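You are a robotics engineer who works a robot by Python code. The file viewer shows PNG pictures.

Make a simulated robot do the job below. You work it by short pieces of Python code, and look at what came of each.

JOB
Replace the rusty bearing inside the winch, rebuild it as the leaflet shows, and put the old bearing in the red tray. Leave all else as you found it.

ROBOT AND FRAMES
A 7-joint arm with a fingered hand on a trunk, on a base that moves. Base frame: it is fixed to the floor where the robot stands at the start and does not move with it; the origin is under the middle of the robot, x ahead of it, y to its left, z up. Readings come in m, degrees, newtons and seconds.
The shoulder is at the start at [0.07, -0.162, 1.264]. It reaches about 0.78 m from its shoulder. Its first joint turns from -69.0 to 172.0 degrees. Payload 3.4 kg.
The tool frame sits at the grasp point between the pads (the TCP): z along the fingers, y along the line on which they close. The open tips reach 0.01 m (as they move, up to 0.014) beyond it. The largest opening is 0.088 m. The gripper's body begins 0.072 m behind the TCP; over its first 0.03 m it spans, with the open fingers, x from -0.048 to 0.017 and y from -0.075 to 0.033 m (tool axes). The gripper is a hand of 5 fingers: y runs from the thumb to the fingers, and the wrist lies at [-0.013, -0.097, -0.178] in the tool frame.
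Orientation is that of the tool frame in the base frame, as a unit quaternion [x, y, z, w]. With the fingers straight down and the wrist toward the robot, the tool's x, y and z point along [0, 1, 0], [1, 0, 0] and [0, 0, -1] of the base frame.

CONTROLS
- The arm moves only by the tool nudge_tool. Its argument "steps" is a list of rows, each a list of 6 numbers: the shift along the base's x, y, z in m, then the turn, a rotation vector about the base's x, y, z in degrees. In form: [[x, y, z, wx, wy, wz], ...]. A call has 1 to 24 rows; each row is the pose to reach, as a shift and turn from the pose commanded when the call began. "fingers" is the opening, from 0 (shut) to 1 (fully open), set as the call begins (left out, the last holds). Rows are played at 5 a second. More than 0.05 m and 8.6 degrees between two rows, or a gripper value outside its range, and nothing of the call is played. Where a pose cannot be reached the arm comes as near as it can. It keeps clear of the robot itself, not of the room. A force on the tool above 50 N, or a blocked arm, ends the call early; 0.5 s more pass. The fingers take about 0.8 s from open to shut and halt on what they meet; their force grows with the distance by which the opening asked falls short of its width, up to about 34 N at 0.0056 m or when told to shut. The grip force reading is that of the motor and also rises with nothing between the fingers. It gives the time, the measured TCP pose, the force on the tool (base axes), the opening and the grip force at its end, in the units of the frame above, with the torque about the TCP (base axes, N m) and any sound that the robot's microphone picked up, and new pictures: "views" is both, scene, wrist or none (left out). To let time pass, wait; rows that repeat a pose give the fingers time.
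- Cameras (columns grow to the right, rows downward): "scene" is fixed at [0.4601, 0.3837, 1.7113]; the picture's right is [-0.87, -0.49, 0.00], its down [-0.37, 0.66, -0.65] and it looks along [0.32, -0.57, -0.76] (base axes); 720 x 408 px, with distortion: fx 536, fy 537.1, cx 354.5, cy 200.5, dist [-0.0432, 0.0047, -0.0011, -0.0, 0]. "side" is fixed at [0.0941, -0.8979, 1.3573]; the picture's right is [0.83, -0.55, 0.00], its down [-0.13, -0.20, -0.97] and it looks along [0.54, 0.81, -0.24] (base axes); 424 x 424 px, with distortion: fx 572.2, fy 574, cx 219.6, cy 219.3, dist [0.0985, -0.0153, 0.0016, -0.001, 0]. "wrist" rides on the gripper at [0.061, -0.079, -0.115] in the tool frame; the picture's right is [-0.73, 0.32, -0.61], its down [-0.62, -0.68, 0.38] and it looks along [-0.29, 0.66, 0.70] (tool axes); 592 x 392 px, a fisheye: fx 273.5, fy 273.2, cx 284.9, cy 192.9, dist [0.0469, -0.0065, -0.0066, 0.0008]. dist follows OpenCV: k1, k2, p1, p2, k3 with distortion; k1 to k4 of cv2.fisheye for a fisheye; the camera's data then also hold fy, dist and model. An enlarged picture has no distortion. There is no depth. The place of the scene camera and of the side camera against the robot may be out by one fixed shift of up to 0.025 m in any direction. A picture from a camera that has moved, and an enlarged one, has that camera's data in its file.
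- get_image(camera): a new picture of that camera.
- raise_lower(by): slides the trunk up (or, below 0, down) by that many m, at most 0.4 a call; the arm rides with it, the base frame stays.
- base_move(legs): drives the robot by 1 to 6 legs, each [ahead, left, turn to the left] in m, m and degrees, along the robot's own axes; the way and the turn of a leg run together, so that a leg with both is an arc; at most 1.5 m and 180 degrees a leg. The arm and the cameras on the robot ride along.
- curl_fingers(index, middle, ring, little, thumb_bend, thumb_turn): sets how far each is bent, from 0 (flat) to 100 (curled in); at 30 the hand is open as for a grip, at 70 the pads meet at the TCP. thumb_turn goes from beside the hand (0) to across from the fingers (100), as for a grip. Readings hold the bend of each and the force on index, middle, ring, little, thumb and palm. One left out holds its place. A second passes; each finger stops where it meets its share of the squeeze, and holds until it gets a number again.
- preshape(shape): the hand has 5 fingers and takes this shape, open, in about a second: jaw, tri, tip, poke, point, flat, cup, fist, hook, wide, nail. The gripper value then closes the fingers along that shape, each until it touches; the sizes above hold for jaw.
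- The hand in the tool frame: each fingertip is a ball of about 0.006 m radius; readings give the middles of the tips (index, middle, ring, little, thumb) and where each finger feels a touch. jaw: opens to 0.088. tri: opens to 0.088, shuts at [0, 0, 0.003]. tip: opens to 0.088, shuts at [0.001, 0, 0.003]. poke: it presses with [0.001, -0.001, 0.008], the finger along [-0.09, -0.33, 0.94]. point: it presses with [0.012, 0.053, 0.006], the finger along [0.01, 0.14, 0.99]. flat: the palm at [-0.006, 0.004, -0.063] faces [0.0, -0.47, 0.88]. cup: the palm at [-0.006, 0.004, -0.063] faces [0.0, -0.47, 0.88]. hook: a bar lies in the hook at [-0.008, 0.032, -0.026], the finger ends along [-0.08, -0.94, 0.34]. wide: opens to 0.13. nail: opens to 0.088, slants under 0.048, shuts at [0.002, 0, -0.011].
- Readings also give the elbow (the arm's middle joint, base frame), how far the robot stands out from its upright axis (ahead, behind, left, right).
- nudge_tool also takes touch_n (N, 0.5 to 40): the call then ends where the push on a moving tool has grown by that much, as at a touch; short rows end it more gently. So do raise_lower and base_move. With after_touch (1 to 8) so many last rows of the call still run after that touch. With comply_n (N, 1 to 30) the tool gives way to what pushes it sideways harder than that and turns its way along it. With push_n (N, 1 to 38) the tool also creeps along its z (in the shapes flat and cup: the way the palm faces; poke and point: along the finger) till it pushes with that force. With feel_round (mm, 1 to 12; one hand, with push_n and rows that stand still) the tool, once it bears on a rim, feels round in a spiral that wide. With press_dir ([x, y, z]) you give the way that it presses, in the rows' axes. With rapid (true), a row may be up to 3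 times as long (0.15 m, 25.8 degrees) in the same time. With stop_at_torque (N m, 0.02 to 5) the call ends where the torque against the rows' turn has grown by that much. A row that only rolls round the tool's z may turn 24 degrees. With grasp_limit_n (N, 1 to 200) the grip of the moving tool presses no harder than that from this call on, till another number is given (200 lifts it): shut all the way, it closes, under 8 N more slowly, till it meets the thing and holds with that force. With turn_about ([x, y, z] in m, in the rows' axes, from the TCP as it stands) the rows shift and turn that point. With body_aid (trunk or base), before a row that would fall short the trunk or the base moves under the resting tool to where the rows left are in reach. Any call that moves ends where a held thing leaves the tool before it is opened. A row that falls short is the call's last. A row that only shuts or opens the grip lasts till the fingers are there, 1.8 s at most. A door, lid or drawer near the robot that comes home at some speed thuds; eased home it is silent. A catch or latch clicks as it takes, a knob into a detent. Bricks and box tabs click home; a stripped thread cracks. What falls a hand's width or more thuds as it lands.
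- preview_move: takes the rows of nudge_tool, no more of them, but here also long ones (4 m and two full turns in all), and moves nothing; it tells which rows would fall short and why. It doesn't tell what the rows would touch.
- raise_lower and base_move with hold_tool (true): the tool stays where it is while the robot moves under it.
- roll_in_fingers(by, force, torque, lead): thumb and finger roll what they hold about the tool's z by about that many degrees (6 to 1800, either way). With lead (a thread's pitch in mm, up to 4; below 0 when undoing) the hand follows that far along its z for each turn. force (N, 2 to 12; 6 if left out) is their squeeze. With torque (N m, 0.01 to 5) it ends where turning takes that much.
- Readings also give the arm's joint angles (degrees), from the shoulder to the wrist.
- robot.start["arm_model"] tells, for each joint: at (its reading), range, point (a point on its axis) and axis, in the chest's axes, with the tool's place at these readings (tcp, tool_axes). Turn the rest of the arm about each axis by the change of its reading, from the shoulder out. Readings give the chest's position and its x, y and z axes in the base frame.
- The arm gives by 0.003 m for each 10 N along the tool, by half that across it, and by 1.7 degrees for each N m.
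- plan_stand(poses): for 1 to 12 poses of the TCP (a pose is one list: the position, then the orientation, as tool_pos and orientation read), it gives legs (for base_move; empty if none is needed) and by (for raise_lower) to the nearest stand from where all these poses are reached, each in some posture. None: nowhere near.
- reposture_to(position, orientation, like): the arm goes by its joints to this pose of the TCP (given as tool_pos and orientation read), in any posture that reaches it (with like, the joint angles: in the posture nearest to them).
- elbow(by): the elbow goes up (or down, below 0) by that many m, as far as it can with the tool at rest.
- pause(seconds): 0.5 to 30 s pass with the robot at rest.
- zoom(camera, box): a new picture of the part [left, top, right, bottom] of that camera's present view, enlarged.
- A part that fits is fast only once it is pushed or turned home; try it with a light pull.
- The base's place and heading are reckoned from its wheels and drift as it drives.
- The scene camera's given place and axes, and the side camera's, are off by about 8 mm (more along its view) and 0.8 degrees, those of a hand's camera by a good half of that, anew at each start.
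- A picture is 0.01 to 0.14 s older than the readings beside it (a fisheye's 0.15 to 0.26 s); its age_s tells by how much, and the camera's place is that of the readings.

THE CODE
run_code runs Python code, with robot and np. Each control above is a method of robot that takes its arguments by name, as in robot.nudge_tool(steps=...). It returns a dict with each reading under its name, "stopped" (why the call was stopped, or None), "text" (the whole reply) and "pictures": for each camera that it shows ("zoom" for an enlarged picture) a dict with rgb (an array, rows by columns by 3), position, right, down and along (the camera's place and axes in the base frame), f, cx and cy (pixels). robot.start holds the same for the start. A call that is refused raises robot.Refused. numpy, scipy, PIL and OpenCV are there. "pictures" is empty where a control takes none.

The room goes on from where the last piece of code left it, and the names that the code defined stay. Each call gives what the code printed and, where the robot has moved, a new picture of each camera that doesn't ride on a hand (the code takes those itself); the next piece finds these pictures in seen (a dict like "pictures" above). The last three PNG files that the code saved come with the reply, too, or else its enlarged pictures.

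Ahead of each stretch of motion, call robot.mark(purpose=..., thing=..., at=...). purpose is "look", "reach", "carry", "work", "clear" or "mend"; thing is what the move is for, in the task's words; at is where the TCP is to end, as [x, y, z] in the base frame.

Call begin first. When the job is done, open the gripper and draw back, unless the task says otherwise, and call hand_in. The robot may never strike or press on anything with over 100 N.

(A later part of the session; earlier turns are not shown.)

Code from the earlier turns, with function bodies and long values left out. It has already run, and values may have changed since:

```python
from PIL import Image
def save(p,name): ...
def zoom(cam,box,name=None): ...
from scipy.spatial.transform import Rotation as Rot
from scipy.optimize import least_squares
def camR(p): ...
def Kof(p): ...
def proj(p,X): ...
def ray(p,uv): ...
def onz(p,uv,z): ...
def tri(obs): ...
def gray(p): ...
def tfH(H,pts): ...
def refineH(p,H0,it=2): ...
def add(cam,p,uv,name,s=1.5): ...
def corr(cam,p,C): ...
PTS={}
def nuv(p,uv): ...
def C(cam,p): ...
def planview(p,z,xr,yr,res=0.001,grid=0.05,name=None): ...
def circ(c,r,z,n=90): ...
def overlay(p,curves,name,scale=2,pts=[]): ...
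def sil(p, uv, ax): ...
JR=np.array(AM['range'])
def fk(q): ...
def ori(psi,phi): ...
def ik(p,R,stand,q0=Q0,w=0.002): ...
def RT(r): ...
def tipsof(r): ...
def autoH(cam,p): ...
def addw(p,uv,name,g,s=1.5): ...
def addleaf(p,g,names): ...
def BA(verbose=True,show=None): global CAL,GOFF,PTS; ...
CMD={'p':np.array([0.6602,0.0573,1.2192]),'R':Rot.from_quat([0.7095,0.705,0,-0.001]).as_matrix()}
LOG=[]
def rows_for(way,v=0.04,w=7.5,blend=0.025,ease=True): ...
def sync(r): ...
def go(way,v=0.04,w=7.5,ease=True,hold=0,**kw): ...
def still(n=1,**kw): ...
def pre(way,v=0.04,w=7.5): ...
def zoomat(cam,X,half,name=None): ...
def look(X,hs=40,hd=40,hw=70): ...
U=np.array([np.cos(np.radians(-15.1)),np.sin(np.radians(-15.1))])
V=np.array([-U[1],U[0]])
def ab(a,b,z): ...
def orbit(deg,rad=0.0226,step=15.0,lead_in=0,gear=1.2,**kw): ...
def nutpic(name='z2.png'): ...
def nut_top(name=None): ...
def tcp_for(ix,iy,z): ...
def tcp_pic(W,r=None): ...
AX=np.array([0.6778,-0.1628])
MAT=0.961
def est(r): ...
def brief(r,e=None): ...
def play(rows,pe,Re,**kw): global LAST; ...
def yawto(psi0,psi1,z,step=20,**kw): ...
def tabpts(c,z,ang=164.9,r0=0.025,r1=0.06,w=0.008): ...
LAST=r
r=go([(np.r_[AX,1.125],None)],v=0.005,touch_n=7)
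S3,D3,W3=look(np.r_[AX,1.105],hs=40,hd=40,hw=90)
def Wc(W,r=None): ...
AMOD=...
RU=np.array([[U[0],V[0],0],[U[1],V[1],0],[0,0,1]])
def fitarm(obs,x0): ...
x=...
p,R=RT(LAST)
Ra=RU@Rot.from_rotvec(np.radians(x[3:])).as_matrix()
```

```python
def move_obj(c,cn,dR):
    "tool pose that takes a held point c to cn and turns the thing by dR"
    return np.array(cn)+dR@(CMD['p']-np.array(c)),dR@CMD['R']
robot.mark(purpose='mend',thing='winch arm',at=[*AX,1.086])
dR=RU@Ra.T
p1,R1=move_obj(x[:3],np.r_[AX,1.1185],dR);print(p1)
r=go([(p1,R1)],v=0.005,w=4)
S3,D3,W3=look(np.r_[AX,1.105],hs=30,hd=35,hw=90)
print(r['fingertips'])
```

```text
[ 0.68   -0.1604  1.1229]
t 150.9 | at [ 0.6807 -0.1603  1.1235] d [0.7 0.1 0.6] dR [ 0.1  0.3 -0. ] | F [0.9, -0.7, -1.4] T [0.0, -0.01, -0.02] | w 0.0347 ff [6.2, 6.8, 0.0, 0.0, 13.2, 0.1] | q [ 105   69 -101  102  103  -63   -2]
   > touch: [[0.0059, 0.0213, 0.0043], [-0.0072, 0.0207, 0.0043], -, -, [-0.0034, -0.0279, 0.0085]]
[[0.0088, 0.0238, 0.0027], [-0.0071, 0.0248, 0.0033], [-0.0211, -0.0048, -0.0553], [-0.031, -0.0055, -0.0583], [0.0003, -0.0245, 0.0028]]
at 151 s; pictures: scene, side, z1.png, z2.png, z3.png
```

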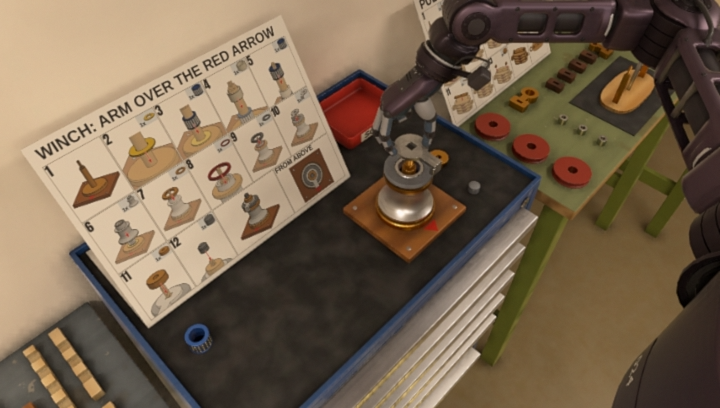

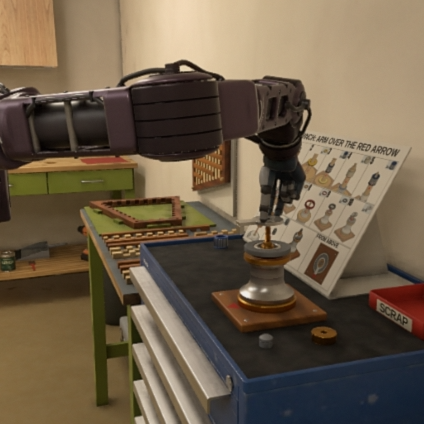

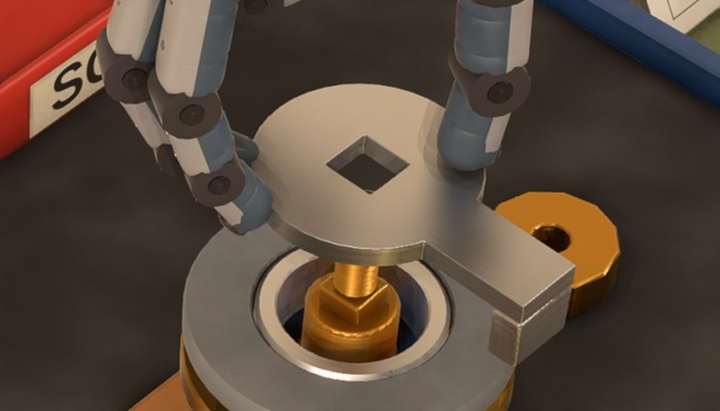

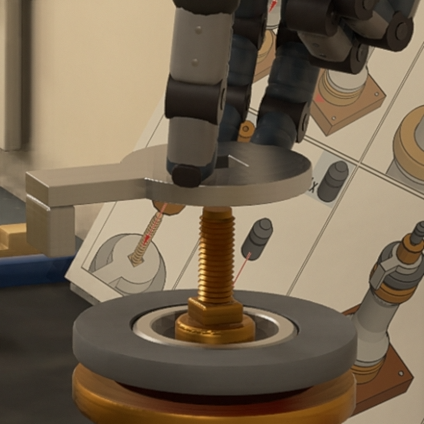

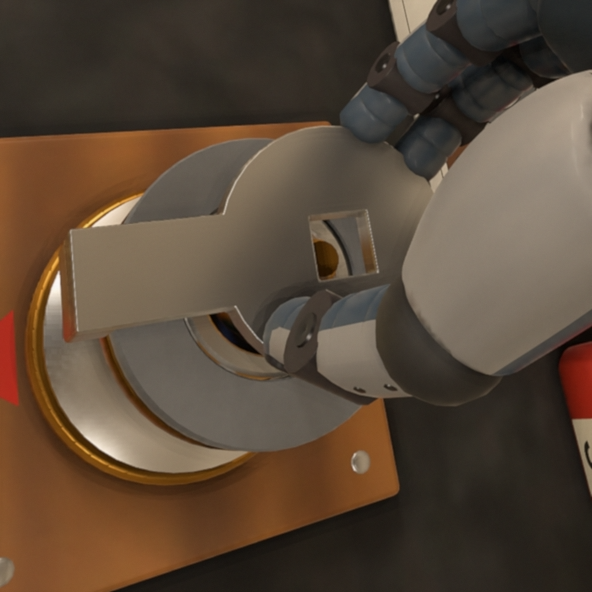

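```python
x=fitarm([(C('scene',S3),dict(hFR=(365,135),hNR=(410,165),hNL=(372,195),hFL=(326,165),tL=(522,307),tR=(574,264),nL=(424,241),nR=(480,202))),
 (C('side',D3),dict(tL=(26,172),tR=(49,186))),
 (Wc(W3),dict(hNL=(308,215),hFL=(368,209),hFR=(379,273),hNR=(318,281),tL=(71,229),tR=(78,334),nL=(222,214),nR=(235,306)))],np.r_[AX,1.12])
```

```text
arm centre(top) [ 0.6781 -0.1633  1.1193] off axis mm [ 0.3 -0.5] rot about U,V,z [-0.2  0.4 -0.9] rms 1.5
at 151 s; pictures: none, as the robot has not moved
```

```python
p1,R1=move_obj(x[:3],np.r_[AX,1.116],Rot.from_euler('z',0.9,degrees=True).as_matrix())
r=go([(p1,R1),(p1+[0,0,-0.036],None)],v=0.004,ease=False,touch_n=3)
S3,D3,W3=look(np.r_[AX,1.09],hs=30,hd=35,hw=90)
```

```text
t 152.8 | at [ 0.6815 -0.157   1.1022] d [1.8 2.9 0. ] dR [ 0.3 -0.1 -0.1] | F [2.1, 5.1, 0.3] T [0.06, -0.09, 0.05] | w 0.0252 ff [5.0, 6.6, 0.0, 0.0, 7.6, 0.0] | q [ 102   69 -102  103  102  -60   -3]
   > touch: [[0.0058, 0.0142, 0.0038], [-0.0067, 0.0167, 0.0037], -, -, [0.0007, -0.0101, 0.0006]]
   > stopped in row 7: the force on the tool changed by as much as was asked; the commanded pose now lies on the row's line, as far along as the tool got
at 154 s; pictures: scene, side, z1.png, z2.png, z3.png
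```

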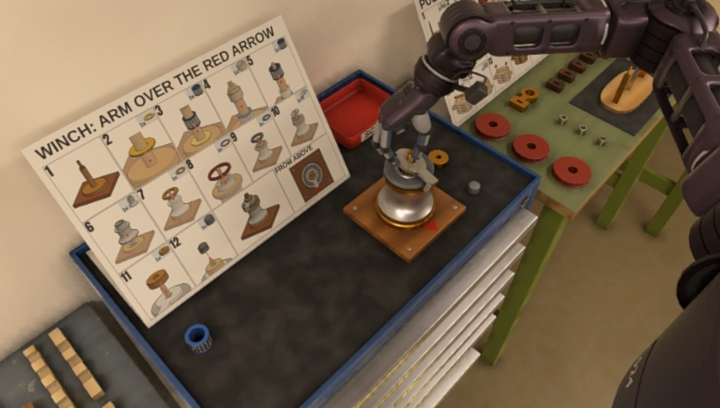

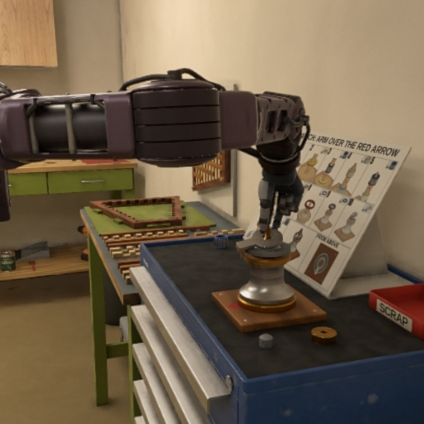

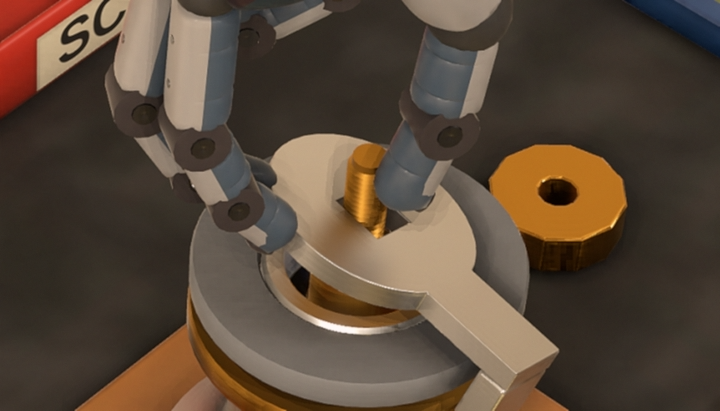

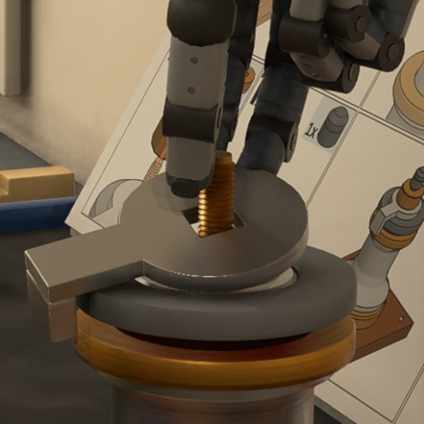

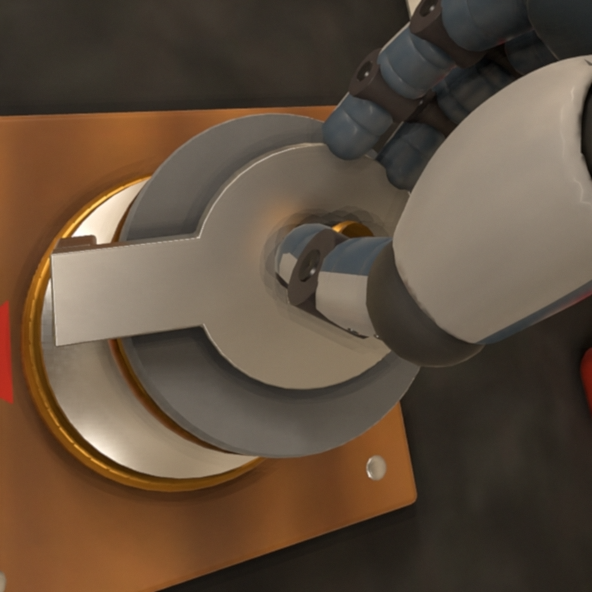

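```python
r=still(fingers=0.8)
S3,D3,W3=look(np.r_[AX,1.09],hs=30,hd=35,hw=90)
```

```text
t 158.0 | at [ 0.6819 -0.1556  1.1024] d [2.2 4.4 0.2] dR [ 0.6 -0.3  0.1] | F [0.9, -0.6, 0.1] T [-0.03, 0.01, 0.02] | w 0.07 ff [0.1, 0.1, 0.1, 0.0, 0.0, 0.0] | q [ 101   69 -101  103  102  -59   -3]
   > mean force: [0.44, 2.26, 0.31]
at 158 s; pictures: scene, side, z1.png, z2.png, z3.png
```

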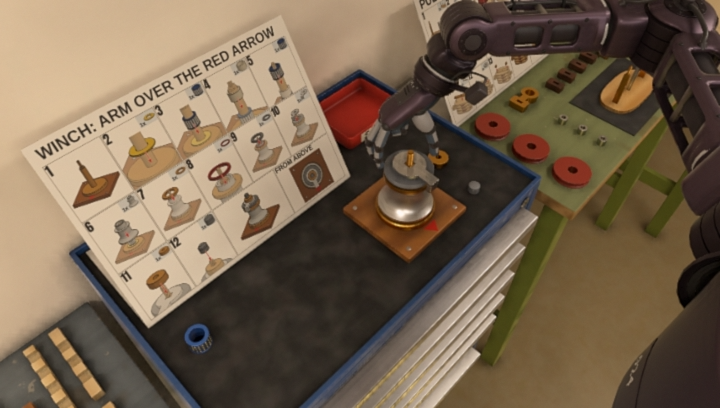

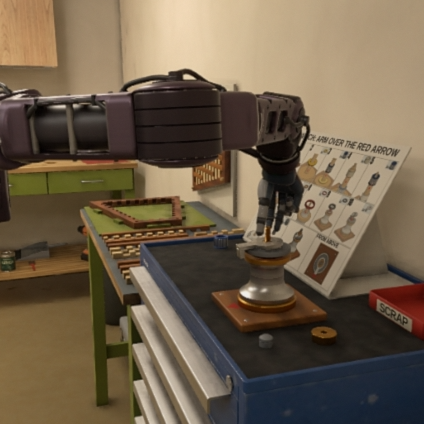

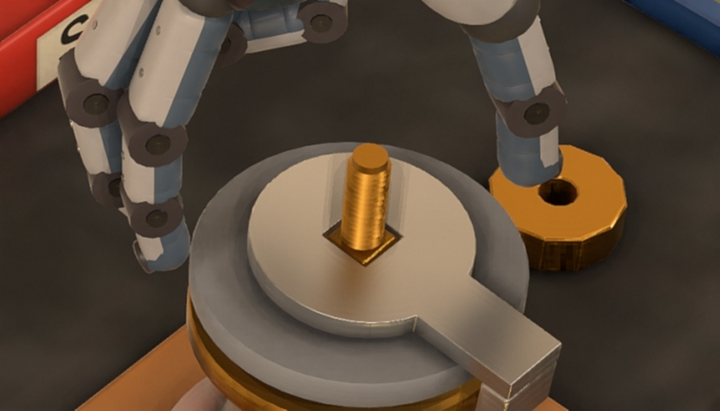

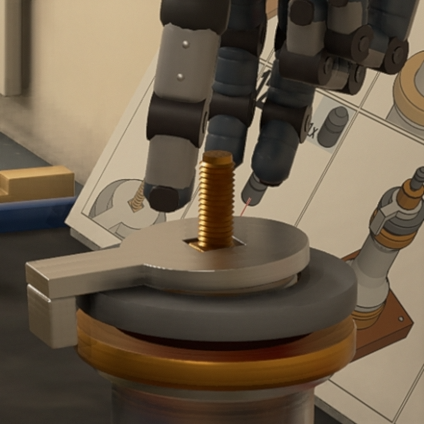

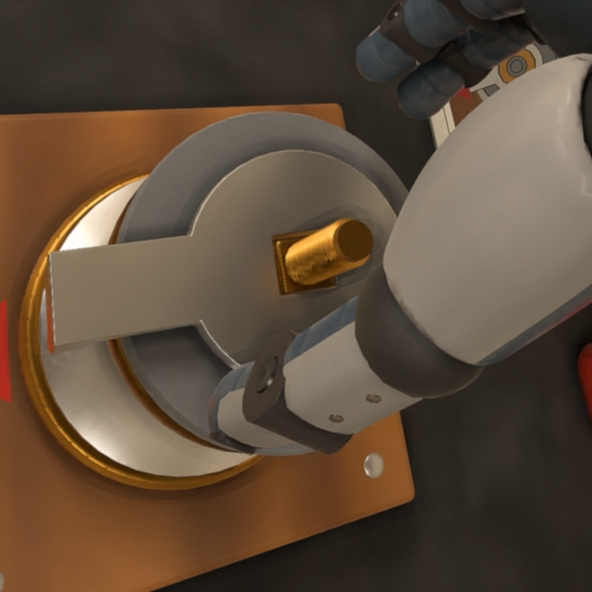

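```python
def resync(k=2):
    CMD['p']=np.mean([l[3] for l in LOG[-k:]],0);CMD['R']=RT(LAST)[1];print(CMD['p'])
resync(1)
Dw=zoom('side',[225,250,310,335],'z1.png')
q=C('side',Dw)
prof=[(0.046,0.987),(0.046,0.993),(0.038,1.0),(0.0325,1.008),(0.0295,1.016),(0.0285,1.024),(0.0285,1.044),(0.034,1.048),(0.039,1.052)]
lk=AX-q['position'][:2];lk/=np.linalg.norm(lk);rt=np.array([lk[1],-lk[0]])
overlay(q,[],'z1.png',2,pts=[np.r_[AX+s*r_*rt,z] for r_,z in prof for s in (-1,1)])
STAND=(0.2065,0.0996,0.2,1.2645)
PD=ab(0.045,0.17,0)[:2];print(PD)
for psi,phi in [(45,25),(55,25),(45,20)]:
    q0=np.array(LAST['joint angles'])
    for n,p in [('grip',np.r_[AX,1.028]),('hi',np.r_[AX,1.165]),('park hi',np.r_[PD,1.165]),('park',np.r_[PD,1.002]),('pre park',np.r_[PD-0.05,1.02])]:
        q0,e,ea,pts=ik(p,ori(psi,phi),STAND,q0);print(psi,phi,f'{n:9s}',np.round(q0),f'err {e*1000:.1f} margin {np.min(np.minimum(q0-JR[:,0],JR[:,1]-q0)):.0f}',np.round(pts[3],2))
```

```text
[ 0.6819 -0.1556  1.1024]
[ 0.7655 -0.0104]
45 25 grip      [ 41.  84. -79. 125. 151.  40.   3.] err 0.0 margin 13 [ 0.32 -0.36  1.22]
45 25 hi        [-17. 127. -18. 137. 153.  44.  38.] err 0.0 margin 7 [ 0.35 -0.31  1.43]
45 25 park hi   [-48. 147.  16. 126. 164.  56.  46.] err 13.5 margin 0 [ 0.49 -0.22  1.42]
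45 25 park      [-66. 147.  18. 119. 164.  56.  42.] err 42.4 margin 0 [ 0.53 -0.22  1.35]
45 25 pre park  [-66. 147.  10. 127. 160.  71.  46.] err 12.8 margin 0 [ 0.53 -0.22  1.35]
55 25 grip      [ 41.  85. -78. 119. 139.  24.  13.] err 0.0 margin 25 [ 0.32 -0.37  1.23]
55 25 hi        [-12. 123. -21. 130. 135.  31.  47.] err 0.0 margin 14 [ 0.34 -0.33  1.41]
55 25 park hi   [-45. 147.  16. 124. 164.  47.  43.] err 3.1 margin 0 [ 0.48 -0.22  1.43]
55 25 park      [-66. 147.  17. 116. 157.  50.  43.] err 35.5 margin 0 [ 0.53 -0.22  1.35]
55 25 pre park  [-66. 147.   5. 123. 146.  66.  52.] err 7.0 margin 0 [ 0.53 -0.23  1.35]
45 20 grip      [ 31.  83. -71. 123. 141.  40.  13.] err 0.0 margin 21 [ 0.32 -0.36  1.21]
45 20 hi        [-17. 121. -18. 137. 149.  46.  38.] err 0.0 margin 7 [ 0.35 -0.33  1.4 ]
45 20 park hi   [-51. 147.  17. 126. 164.  61.  47.] err 9.8 margin 0 [ 0.5  -0.22  1.41]
45 20 park      [-66. 147.  19. 119. 164.  58.  44.] err 46.8 margin 0 [ 0.53 -0.22  1.35]
45 20 pre park  [-66. 147.   8. 127. 156.  73.  51.] err 19.0 margin 0 [ 0.53 -0.22  1.35]
at 158 s; pictures: z1.png
```

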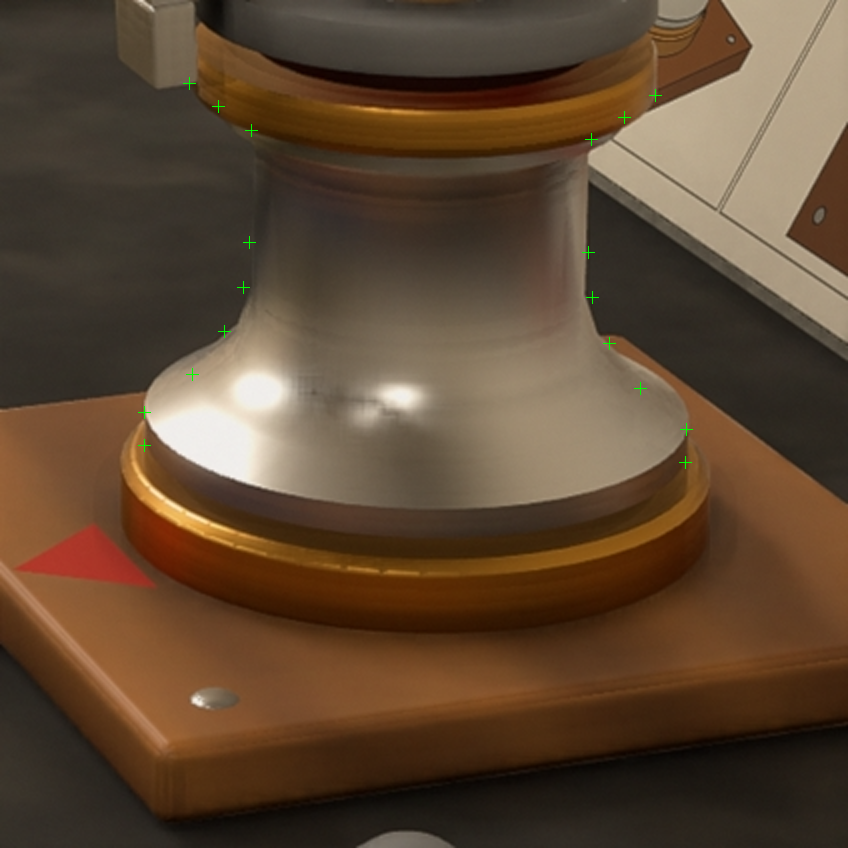

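```python
def scan(p,R,stand=STAND,tag=''):
    out=[]
    Rz=Rot.from_euler('z',stand[2],degrees=True).as_matrix();pc=Rz.T@(np.array(p)-[stand[0],stand[1],stand[3]]);Rc=Rz.T@R
    for j1 in range(0,131,20):
        best=None
        for s0 in ([50,-60,115,40,-35,100],[70,-90,115,100,-40,20]):
            def f(y):
                t,Rr,_=fk(np.r_[j1,y]);return np.r_[(t-pc)*5,Rot.from_matrix(Rr@Rc.T).as_rotvec()]
            s=least_squares(f,s0,x_scale=30,max_nfev=40,method='lm')
            if s.cost<1e-8:
                best=np.r_[j1,(s.x+180)%360-180]
                if best[5]<0: break
        if best is not None: out.append(' '.join(f'{int(v):4d}' for v in best)+f' ez {fk(best)[2][3][2]+stand[3]:.2f}')
    print(tag);print('\n'.join('    '+o for o in out))
for psi,phi in [(70,25),(55,25)]:
    for n,p in [('grip',np.r_[AX,1.028]),('hi',np.r_[AX,1.165]),('park hi',np.r_[PD,1.165]),('park',np.r_[PD,1.002])]:
        scan(p,ori(psi,phi),tag=f'{psi} {phi} {n}')
```

```text
70 25 grip
       0   80  -27  108 -173   -5  -43 ez 1.20
      20   83  -51  108 -131   -7  -82 ez 1.22
      40   84  -73  108 -120  -10  -92 ez 1.23
      60   84  -94  108   65   12   82 ez 1.24
      80   84 -116  108 -109  -14 -101 ez 1.24
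     100   82 -138  108   76   17   75 ez 1.25
     120   75 -165  108  -94  -26 -108 ez 1.28
70 25 hi
       0  105  -21  118 -124   -7  -68 ez 1.34
      20   97  -33  118  136   -6   26 ez 1.30
      40   95  -51  118  117   -9   43 ez 1.28
      60   94  -69  118  111  -11   48 ez 1.27
      80   94  -88  118  108  -13   51 ez 1.26
     100   94 -107  118  105  -14   53 ez 1.26
     120   95 -125  118  102  -16   55 ez 1.25
70 25 park hi
      40   49  -30  116   49  -49   92 ez 1.12
      60   60  -59  116   43  -35  111 ez 1.19
      80   63  -85  116   35  -28  127 ez 1.24
     100   62 -110  116   20  -23  149 ez 1.28
     120   55 -137  116   -7  -21 -173 ez 1.34
70 25 park
      20   40  -29  102   43  -28   76 ez 1.05
      40   53  -62  102   10  -17  126 ez 1.12
      60   56  -90  102  -21  -19  170 ez 1.17
      80   53 -118  102  -41  -26 -158 ez 1.22
     100   39 -151  102  -49  -42 -131 ez 1.28
55 25 grip
       0   82  -33  119  -32  -20 -179 ez 1.21
      20   84  -55  119  -38  -22 -171 ez 1.22
      40   85  -76  119  -40  -24 -167 ez 1.23
      60   85  -97  119  -42  -25 -164 ez 1.24
      80   84 -119  119  -45  -26 -161 ez 1.24
     100   83 -141  119  -47  -29 -156 ez 1.25
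     120   75 -167  119  -53  -36 -145 ez 1.28
55 25 hi
       0  109  -22  130  -21  -21 -163 ez 1.36
      20  100  -35  130    6  -19  162 ez 1.31
      40   97  -52  130   18  -20  148 ez 1.29
      60   95  -70  130   24  -22  140 ez 1.28
      80   95  -89  130   28  -23  135 ez 1.27
     100   95 -107  130   32  -24  130 ez 1.26
     120   96 -126  130   36  -25  124 ez 1.24
55 25 park hi
      40   45  -33  124   25  -63  113 ez 1.11
      60   57  -60  124   22  -55  134 ez 1.18
      80   60  -85  124   18  -51  149 ez 1.24
     100   58 -110  124   12  -48  163 ez 1.29
     120   51 -136  124    4  -46 -174 ez 1.35
55 25 park
      20   40  -36  110    3  -39  118 ez 1.04
      40   51  -66  110  -10  -40  150 ez 1.11
      60   54  -93  110  -17  -43  171 ez 1.16
      80   50 -120  110  -22  -48 -169 ez 1.21
     100   34 -152  110  -25  -59 -142 ez 1.29
at 158 s; pictures: none, as the robot has not moved
```

```python
def prevlong(way,tag=''):
    rows=[np.r_[np.array(p)-CMD['p'],np.degrees(Rot.from_matrix(R@CMD['R'].T).as_rotvec())] for p,R in way]
    t=robot.preview_move(steps=np.round(rows,4).tolist())['text'];print(tag,'->',t.split('fingertips at')[0].strip())
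def hd(psi): return np.array([np.cos(np.radians(psi)),np.sin(np.radians(psi))])
for psi,psi2,phi in [(45,45,25),(55,55,25),(65,55,25),(80,55,25),(90,55,25),(55,55,30),(35,35,25)]:
    R=ori(psi,phi);R2=ori(psi2,phi)
    way=[(np.r_[AX-0.02*hd(psi),1.14],ori(110,75)),(np.r_[AX-0.08*hd(psi),1.11],ori((psi+90)/2,45)),(np.r_[AX-0.075*hd(psi),1.04],R),(np.r_[AX,1.028],R),(np.r_[AX,1.165],R),(np.r_[PD,1.165],R2),(np.r_[PD,1.002],R2),(np.r_[PD-0.07*hd(psi2),1.03],R2),(np.r_[PD-0.07*hd(psi2),1.15],R2),(np.r_[AX-0.05*hd(psi),1.13],ori(psi,45)),(np.r_[AX,1.04],ori(psi,45)),(np.r_[AX,1.0],ori(psi,45))]
    prevlong(way,(psi,psi2,phi))
```

```text
(45, 45, 25) -> would fall short: row 3, 4, 5 (row 3: joint 3 at its end (1 is at the shoulder); short by 0.013 m and 6.0 degrees; another posture of the arm reaches the last pose; with body_aid the robot looks for a place from which the rows are in reach)
(55, 55, 25) -> would fall short: row 5, 6, 7, 8 (row 5: joint 5 at its end (1 is at the shoulder); short by 0.076 m and 0.0 degrees; another posture of the arm reaches the last pose; with body_aid the robot looks for a place from which the rows are in reach)
(65, 55, 25) -> would fall short: row 3, 4, 5, 6, 7, 8 (row 3: joint 3, 5 at its end (1 is at the shoulder); short by 0.012 m and 4.0 degrees; another posture of the arm reaches the last pose; with body_aid the robot looks for a place from which the rows are in reach)
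(80, 55, 25) -> every row is in reach
(90, 55, 25) -> every row is in reach
(55, 55, 30) -> would fall short: row 5, 6, 7, 9, 10, 11, 12 (row 5: joint 5 at its end (1 is at the shoulder); short by 0.111 m and 0.0 degrees; another posture of the arm reaches the last pose; with body_aid the robot looks for a place from which the rows are in reach)
(35, 35, 25) -> would fall short: row 3, 4, 5, 10 (row 3: joint 3, 7 at its end (1 is at the shoulder); short by 0.007 m and 3.0 degrees; another posture of the arm reaches the last pose; with body_aid the robot looks for a place from which the rows are in reach)
at 158 s; pictures: scene, side
```

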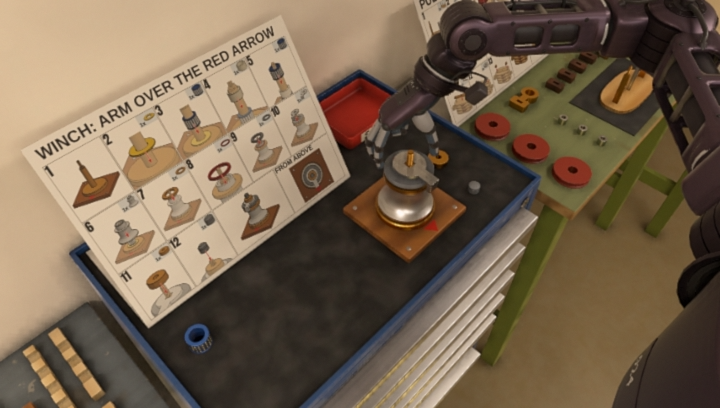

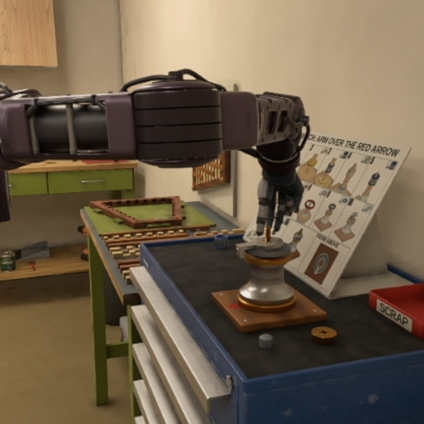

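```python
PD=ab(0.005,0.19,0)[:2]
def handpts(w):
    h=w/2+0.006;P=[]
    def seg(a,b,r,n=5): P.extend([np.r_[np.array(a)+(np.array(b)-a)*t,r] for t in np.linspace(0,1,n)])
    for x in (0.007,-0.007):
        seg([x,h,0.003],[x*1.3,0.6*h+0.018,-0.036],0.008);seg([x*1.3,0.6*h+0.018,-0.036],[x*1.5,0.025,-0.072],0.01)
    seg([0,-h,0.002],[0,-0.5*h-0.018,-0.04],0.008);seg([0,-0.5*h-0.018,-0.04],[-0.003,-0.032,-0.075],0.014)
    for x in (-0.021,-0.036): seg([x,0.025,-0.033],[x,0.002,-0.032],0.008,3);seg([x,0.025,-0.033],[x,0.022,-0.072],0.009,3)
    for x in (0.002,-0.03): seg([x,0.012,-0.085],[x*0.5-0.006,-0.06,-0.13],0.02)
    seg([-0.013,-0.065,-0.135],[-0.013,-0.097,-0.178],0.04,3);P.append([0.061,-0.079,-0.115,0.022])
    return np.array(P)
def cyl_d(X,c,r,z0,z1):
    a=np.linalg.norm(X[:,:2]-c,axis=1)-r;b=np.maximum(z0-X[:,2],X[:,2]-z1)
    return np.where((a>0)|(b>0),np.hypot(np.maximum(a,0),np.maximum(b,0)),np.maximum(a,b))
def drumcyl(c,dz=0): return [(c,0.046,0.987+dz,0.996+dz),(c,0.035,0.99+dz,1.005+dz),(c,0.028,1.0+dz,1.05+dz),(c,0.039,1.05+dz,1.075+dz),(c,0.026,1.07+dz,1.084+dz),(c-0.045*U,0.012,1.06+dz,1.083+dz)]
BASEC=[(AX,0.0505,0.9,0.986),(AX,0.09,0.9,0.9745),(AX,0.011,0.9,1.077),(AX,0.005,0.9,1.108),(AX,1.0,0.5,MAT)]
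def clearance(way,w,cyls,v=0.02,wd=4):
    rows,_,_=rows_for(way,v,wd);H=handpts(w);out=[]
    for rw in rows:
        R=Rot.from_rotvec(np.radians(rw[3:])).as_matrix()@CMD['R'];X=CMD['p']+rw[:3]+H[:,:3]@R.T
        out.append(min((cyl_d(X,*c)-H[:,3]).min() for c in cyls))
    print('clearance mm',np.round(np.array(out)*1000).astype(int))
RS=ori(90,25)
way=[(np.r_[AX+[0.002,-0.012],1.130],ori(118,85)),(np.r_[AX+[0,-0.062],1.115],ori(102,55)),(np.r_[AX+[0,-0.066],1.06],ori(92,32)),(np.r_[AX+[0,-0.045],1.034],RS)]
clearance(way+[(np.r_[AX+[0,-0.003],1.028],None)],0.08,BASEC+drumcyl(AX))
pre(way)
scan(np.r_[AX,1.028],RS,tag='grip');scan(np.r_[AX,1.165],RS,tag='hi');scan(np.r_[PD,1.165],ori(75,25),tag='park hi');scan(np.r_[PD,1.002],ori(75,25),tag='park')
```

```text
clearance mm [18 26 33 33 32 32 32 34 35 36 38 39 34 29 26 24 24 26 23 17 11  6  4]
12 rows; every row is in reach
fingertips at the last pose, as now bent (base frame): [[0.718, -0.204, 1.039], [0.718, -0.21, 1.027], [0.671, -0.261, 1.035], [0.671, -0.271, 1.029], [0.635, -0.208, 1.034]]
grip
      20   73  -38   90  153  -36  -18 ez 1.18
      40   77  -65   90  169  -34  -29 ez 1.20
      60   78  -89   90 -179  -33  -38 ez 1.22
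      80   77 -114   90 -168  -34  -46 ez 1.24
     100   74 -140   90 -153  -36  -58 ez 1.26
hi
      20   81  -19  101  139  -41   11 ez 1.22
      40   85  -43  101  147  -38    5 ez 1.24
      60   86  -65  101  151  -37    2 ez 1.25
      80   86  -86  101  153  -37    0 ez 1.26
     100   86 -107  101  156  -36   -1 ez 1.26
     120   85 -129  101  159  -35   -4 ez 1.27
park hi
      40   50  -33  122   49  -49   94 ez 1.12
      60   61  -60  122   42  -36  112 ez 1.19
      80   63  -85  122   33  -29  129 ez 1.24
     100   62 -110  122   19  -24  149 ez 1.28
     120   55 -136  122   -7  -23 -175 ez 1.34
park
      20   44  -35  108   40  -26   82 ez 1.05
      40   54  -65  108    6  -18  129 ez 1.12
      60   57  -92  108  -23  -20  169 ez 1.17
      80   53 -119  108  -41  -27 -161 ez 1.22
     100   39 -151  108  -50  -44 -134 ez 1.28
at 158 s; pictures: scene, side
```

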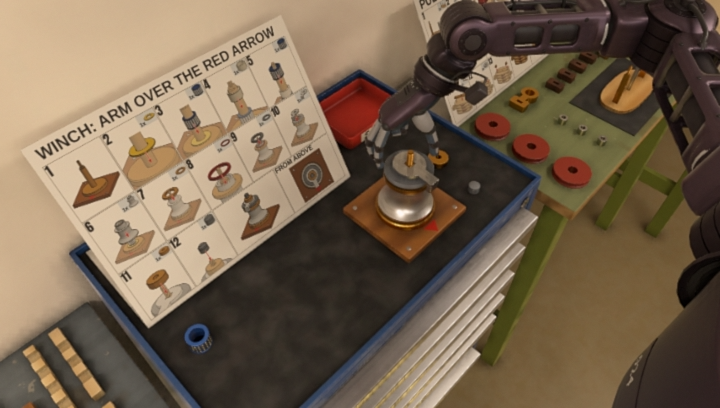

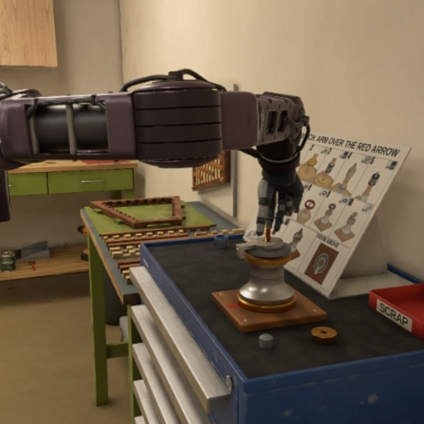

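```python
RS=ori(90,30)
way=[(np.r_[AX+[0.002,-0.012],1.130],ori(118,85)),(np.r_[AX+[0,-0.062],1.115],ori(102,57)),(np.r_[AX+[0,-0.064],1.06],ori(92,36)),(np.r_[AX+[0,-0.035],1.031],RS)]
clearance(way+[(np.r_[AX+[0,-0.003],1.026],None)],0.08,BASEC+drumcyl(AX))
prevlong(way+[(np.r_[AX,1.026],RS),(np.r_[AX,1.165],RS),(np.r_[PD,1.165],ori(75,30)),(np.r_[PD,1.0],ori(75,30))])
robot.mark(purpose='reach',thing='winch drum',at=[AX[0],AX[1]-0.003,1.026])
r=go(way,v=0.03,w=6,fingers=1.0)
print(r['fingertips'],r['elbow'],r['chest position'])
S3,D3,W3=look(np.r_[AX+[0,-0.02],1.035],hs=55,hd=65,hw=130)
```

```text
clearance mm [18 26 33 33 32 32 33 35 35 37 38 38 32 27 24 23 24 22 14 12  6  3]
 -> every row is in reach
t 161.5 | at [ 0.6752 -0.2008  1.0308] d [-2.6 -3.  -0.2] dR [-0.1  0.5  0.5] | F [-0.4, 0.4, -1.3] T [-0.03, 0.01, -0.02] | w 0.0857 ff [0.1, 0.0, 0.0, 0.1, 0.0, 0.0] | q [ 47  79 -72  86 165 -39 -28]
[[0.0066, 0.049, 0.001], [-0.0072, 0.0501, 0.0027], [-0.0205, -0.0065, -0.0464], [-0.0304, -0.0071, -0.0519], [-0.0006, -0.0498, 0.0013]] [0.3441, -0.3546, 1.2212] [0.207, 0.0998, 1.2733]
at 162 s; pictures: scene, side, z1.png, z2.png, z3.png
```

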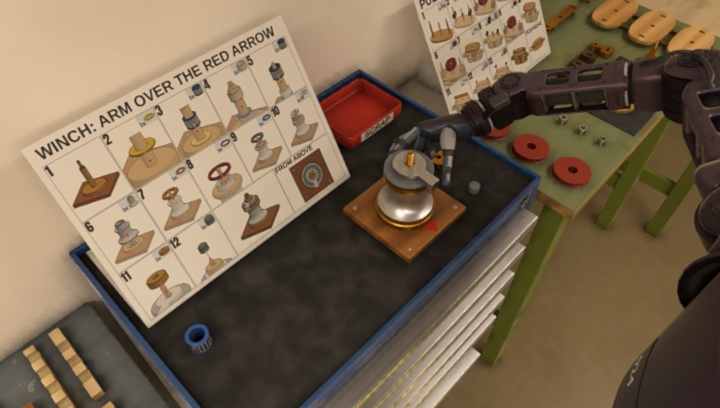

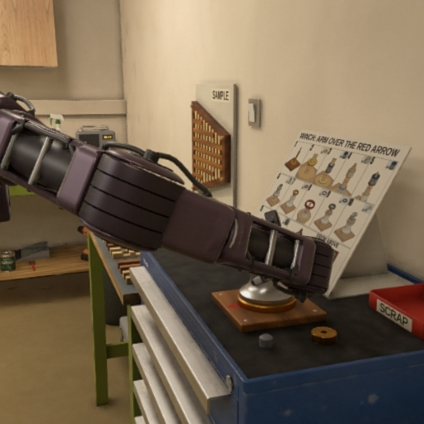

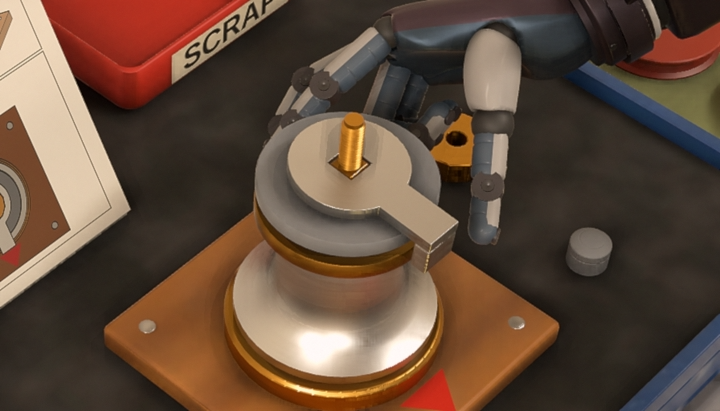

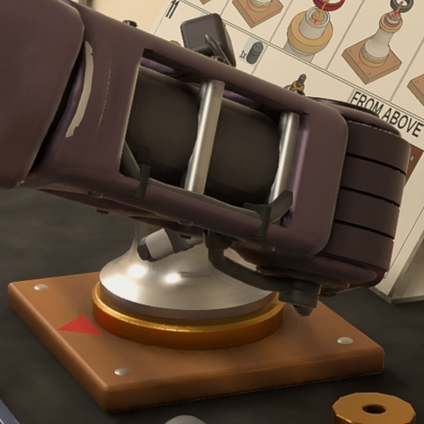

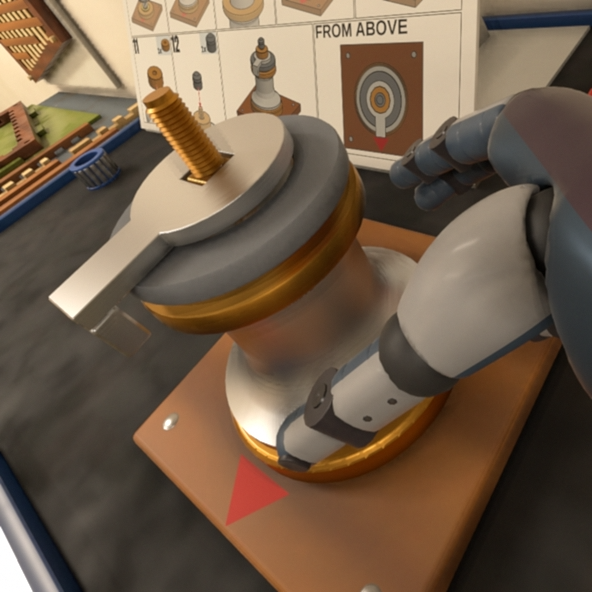

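```python
PTS['stud']=np.array([0.6778,-0.1628,1.1076])
def locate(W,d,r=None):
    q=C('wrist',W);tp=tcp_pic(W,r);R0=camR(q)
    def f(x):
        dR=Rot.from_rotvec(np.radians(x[3:])).as_matrix();p=dict(q);p['position']=tp+x[:3]+dR@(q['position']-tp);p['right'],p['down'],p['along']=R0@dR.T
        return np.r_[np.concatenate([(proj(p,PTS[n])[0]-uv)/1.5 for n,uv in d.items()]),x[3:]/0.2,x[:3]/0.003]
    s=least_squares(f,np.zeros(6),x_scale=[.001]*3+[.2]*3);print('tcp by camera',tp+s.x[:3],'rot',s.x[3:].round(2),'res',np.round(s.fun[:-6]*1.5,1));return tp+s.x[:3]
e=locate(W3,dict(stud=(160,94),boltFL=(170,421),arrowtip=(227,524),arrowL=(240,455),arrowR=(289,493),newb=(88,158)))
print(LOG[-1][3],proj(C('scene',S3),e+RT(LAST)[1]@np.array(LAST['fingertips'][4])))
```

```text
tcp by camera [ 0.6752 -0.2003  1.033 ] rot [-0.31 -0.14  0.03] res [-1.6 -0.3  0.8 -0.9  0.3 -0.4  3.4  0.6 -1.8  0.5  0.   1.1]
[ 0.6752 -0.2008  1.0308] [[483.8812 231.2849]]
at 162 s; pictures: none, as the robot has not moved
```

```python
CMD['p']=np.array([0.6752,-0.2005,1.0316]);CMD['R']=Rot.from_rotvec(np.radians([-0.2,0.35,0.4])).as_matrix()@RS
GD=np.array([AX[0]+0.0006,AX[1]-0.0018,1.026])
r=go([(GD+[0,-0.012,0.001],RS),(GD,None)],v=0.012)
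r=still(4,fingers=0.0,grasp_limit_n=34)
print(r['fingertips'],r['gripper_force'])
S3,D3,W3=look(np.r_[AX+[0,-0.01],1.04],hs=45,hd=65,hw=130)
```

```text
t 162.9 | at [ 0.6777 -0.1665  1.0261] d [-0.7 -1.9  0.1] dR [-0.1  0.5  0. ] | F [-0.8, 0.8, 0.4] T [0.06, 0.02, -0.01] | w 0.0857 ff [0.0, 0.1, 0.0, 0.0, 0.0, 0.0] | q [ 40  77 -63  92 158 -32 -22]
t 165.2 | at [ 0.6772 -0.1665  1.0261] d [-1.2 -1.9  0.1] dR [-0.1  0.5  0. ] | F [-1.1, 0.6, 0.4] T [0.01, -0.02, -0.01] | w 0.0384 ff [17.2, 15.8, 0.0, 0.1, 33.8, 0.0] | q [ 40  77 -63  92 158 -32 -22]
   > mean force: [0.05, 0.2, 0.02]
   > touch: [[0.0067, 0.027, 0.0035], [-0.007, 0.027, 0.0033], -, -, [0.0, -0.0283, 0.0019]]
[[0.0072, 0.0297, 0.0037], [-0.0072, 0.0295, 0.0035], [-0.0209, -0.0061, -0.0518], [-0.03, -0.007, -0.0561], [0.0002, -0.0314, 0.0032]] 34.0
at 165 s; pictures: scene, side, z1.png, z2.png, z3.png
```

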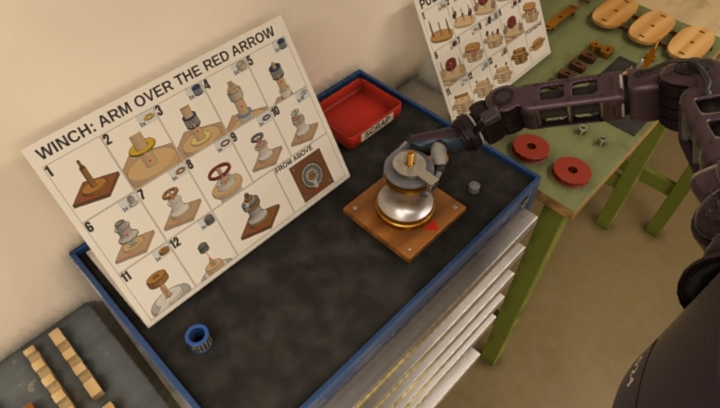

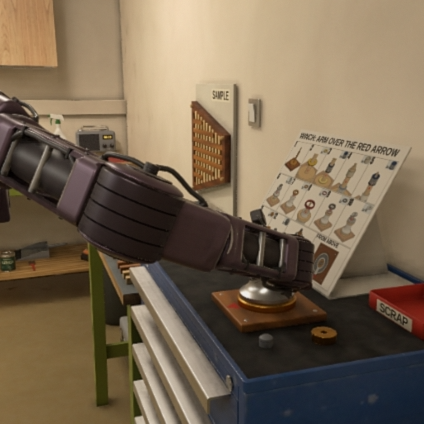

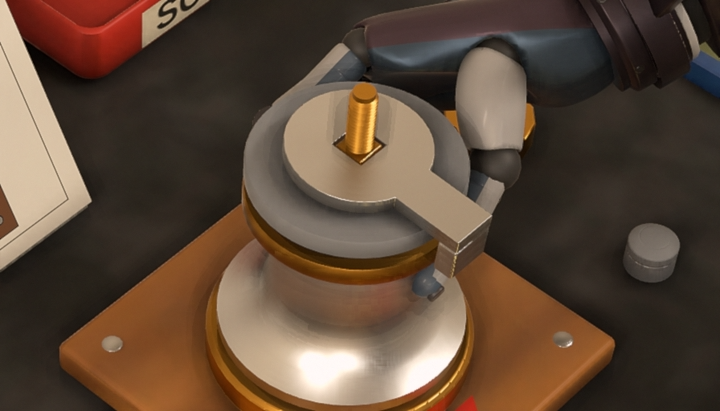

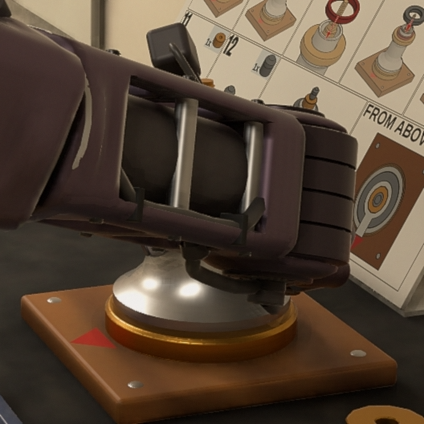

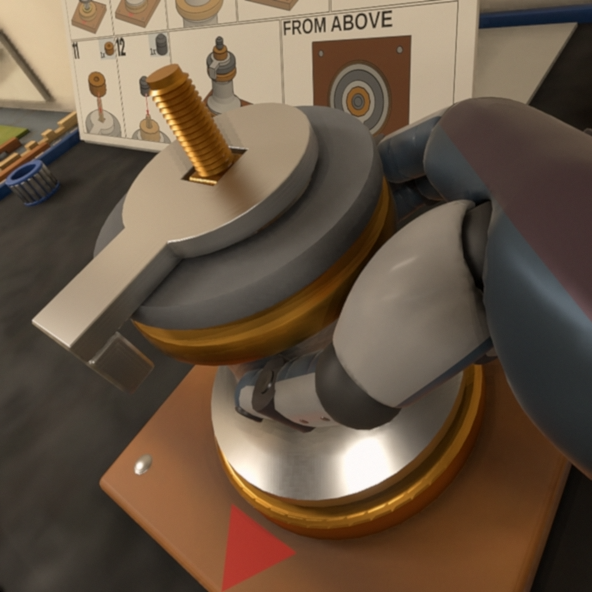

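```python
WB=[130,50,390,310]
Wg0=zoom('wrist',WB);GD0=(CMD['p'].copy(),CMD['R'].copy(),LOG[-1][3].copy(),RT(LAST)[1])
robot.mark(purpose='work',thing='winch drum',at=(GD+[0,0,0.14]).tolist())
r=go([(GD+[0,0,0.018],None)],v=0.004,hold=2,touch_n=30)
print(r['fingertips'],r['gripper_force'])
Wg=zoom('wrist',WB)
def cmp(a,b,name): Image.fromarray(np.dstack([gray(a),gray(b),gray(b)])).save(name)
zoomat('scene',np.r_[AX,1.05],45,'z1.png');zoomat('side',np.r_[AX,1.02],55,'z2.png');cmp(Wg0,Wg,'z3.png')
```

```text
t 167.0 | at [ 0.6799 -0.1661  1.0428] d [ 1.5 -1.5 -1.2] dR [-0.1  0.6  0.2] | F [-0.8, 0.7, -8.5] T [0.01, 0.02, 0.01] | w 0.0375 ff [16.5, 15.6, 0.1, 0.1, 34.1, 0.0] | q [ 31  77 -49  94 148 -34 -12]
   > mean force: [-0.75, 0.3, -8.12]
   > touch: [[0.0071, 0.0266, 0.0032], [-0.0072, 0.0268, 0.0027], -, -, [-0.0019, -0.0294, 0.0021]]
[[0.007, 0.0297, 0.003], [-0.0079, 0.0291, 0.003], [-0.0208, -0.004, -0.0548], [-0.0302, -0.0053, -0.059], [-0.0014, -0.0325, 0.0018]] 33.9
at 167 s; pictures: scene, side, z1.png, z2.png, z3.png
```

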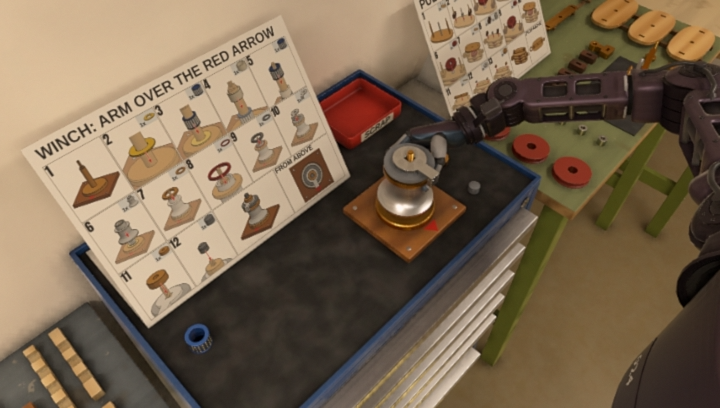

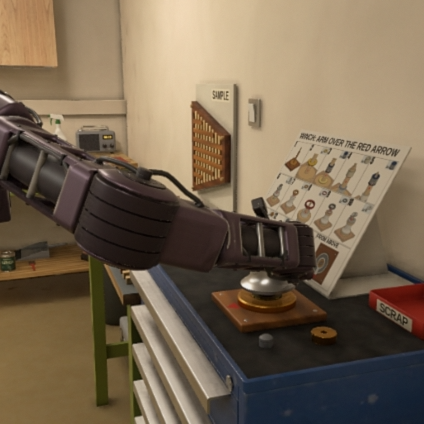

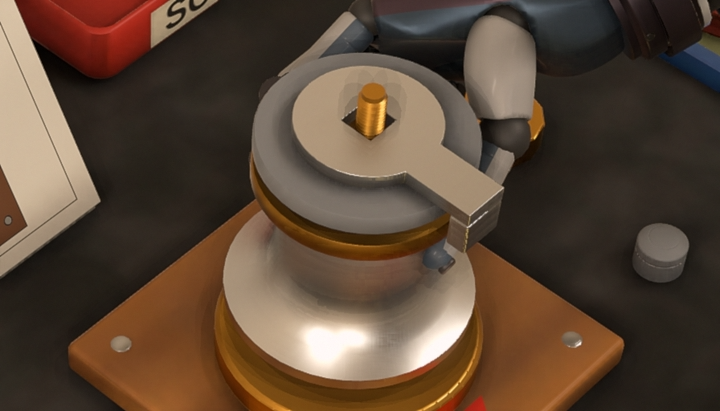

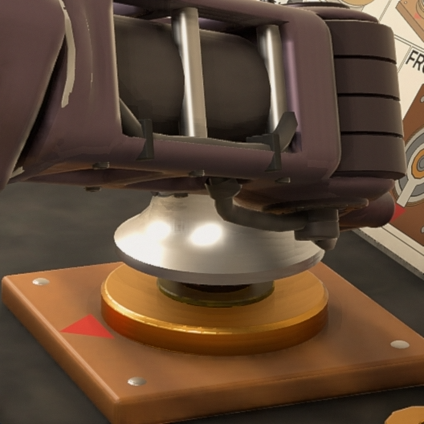

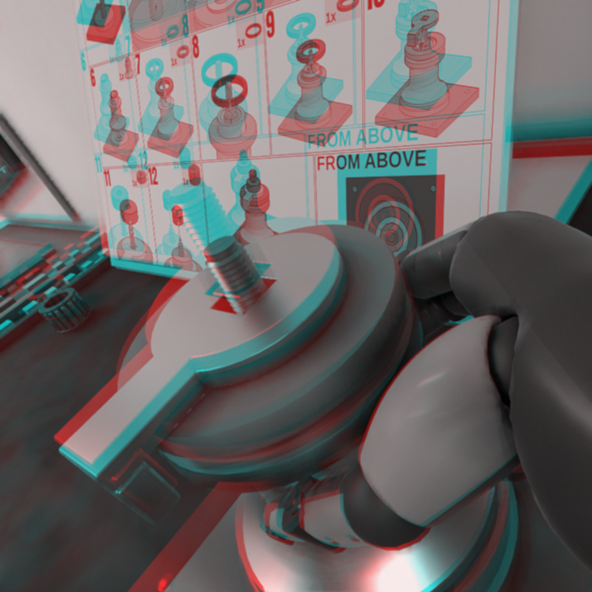

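```python
r=go([(GD+[0,0,0.139],None)],v=0.0055,touch_n=9)
print(r['fingertips'],r['gripper_force'])
Wg1=zoom('wrist',WB)
Sd1=zoomat('scene',np.r_[AX,1.11],70,'z1.png');Dd1=zoomat('side',np.r_[AX,1.07],75,'z2.png');cmp(Wg,Wg1,'z3.png')
```

```text
t 173.2 | at [ 0.6786 -0.1654  1.1654] d [ 0.2 -0.8  0.4] dR [-0.2  0.5 -0.1] | F [-0.2, -0.8, -7.5] T [-0.05, -0.03, -0.01] | w 0.0371 ff [16.5, 17.0, 0.0, 0.0, 33.7, 0.1] | q [ 44  84 -45 102 137 -40  13]
   > touch: [[0.0066, 0.0262, 0.0032], [-0.0073, 0.0269, 0.0032], -, -, [-0.0012, -0.029, 0.0012]]
[[0.007, 0.0297, 0.003], [-0.0079, 0.0291, 0.003], [-0.0208, -0.004, -0.0548], [-0.0302, -0.0053, -0.059], [-0.0014, -0.0313, 0.003]] 34.1
at 173 s; pictures: scene, side, z1.png, z2.png, z3.png
```

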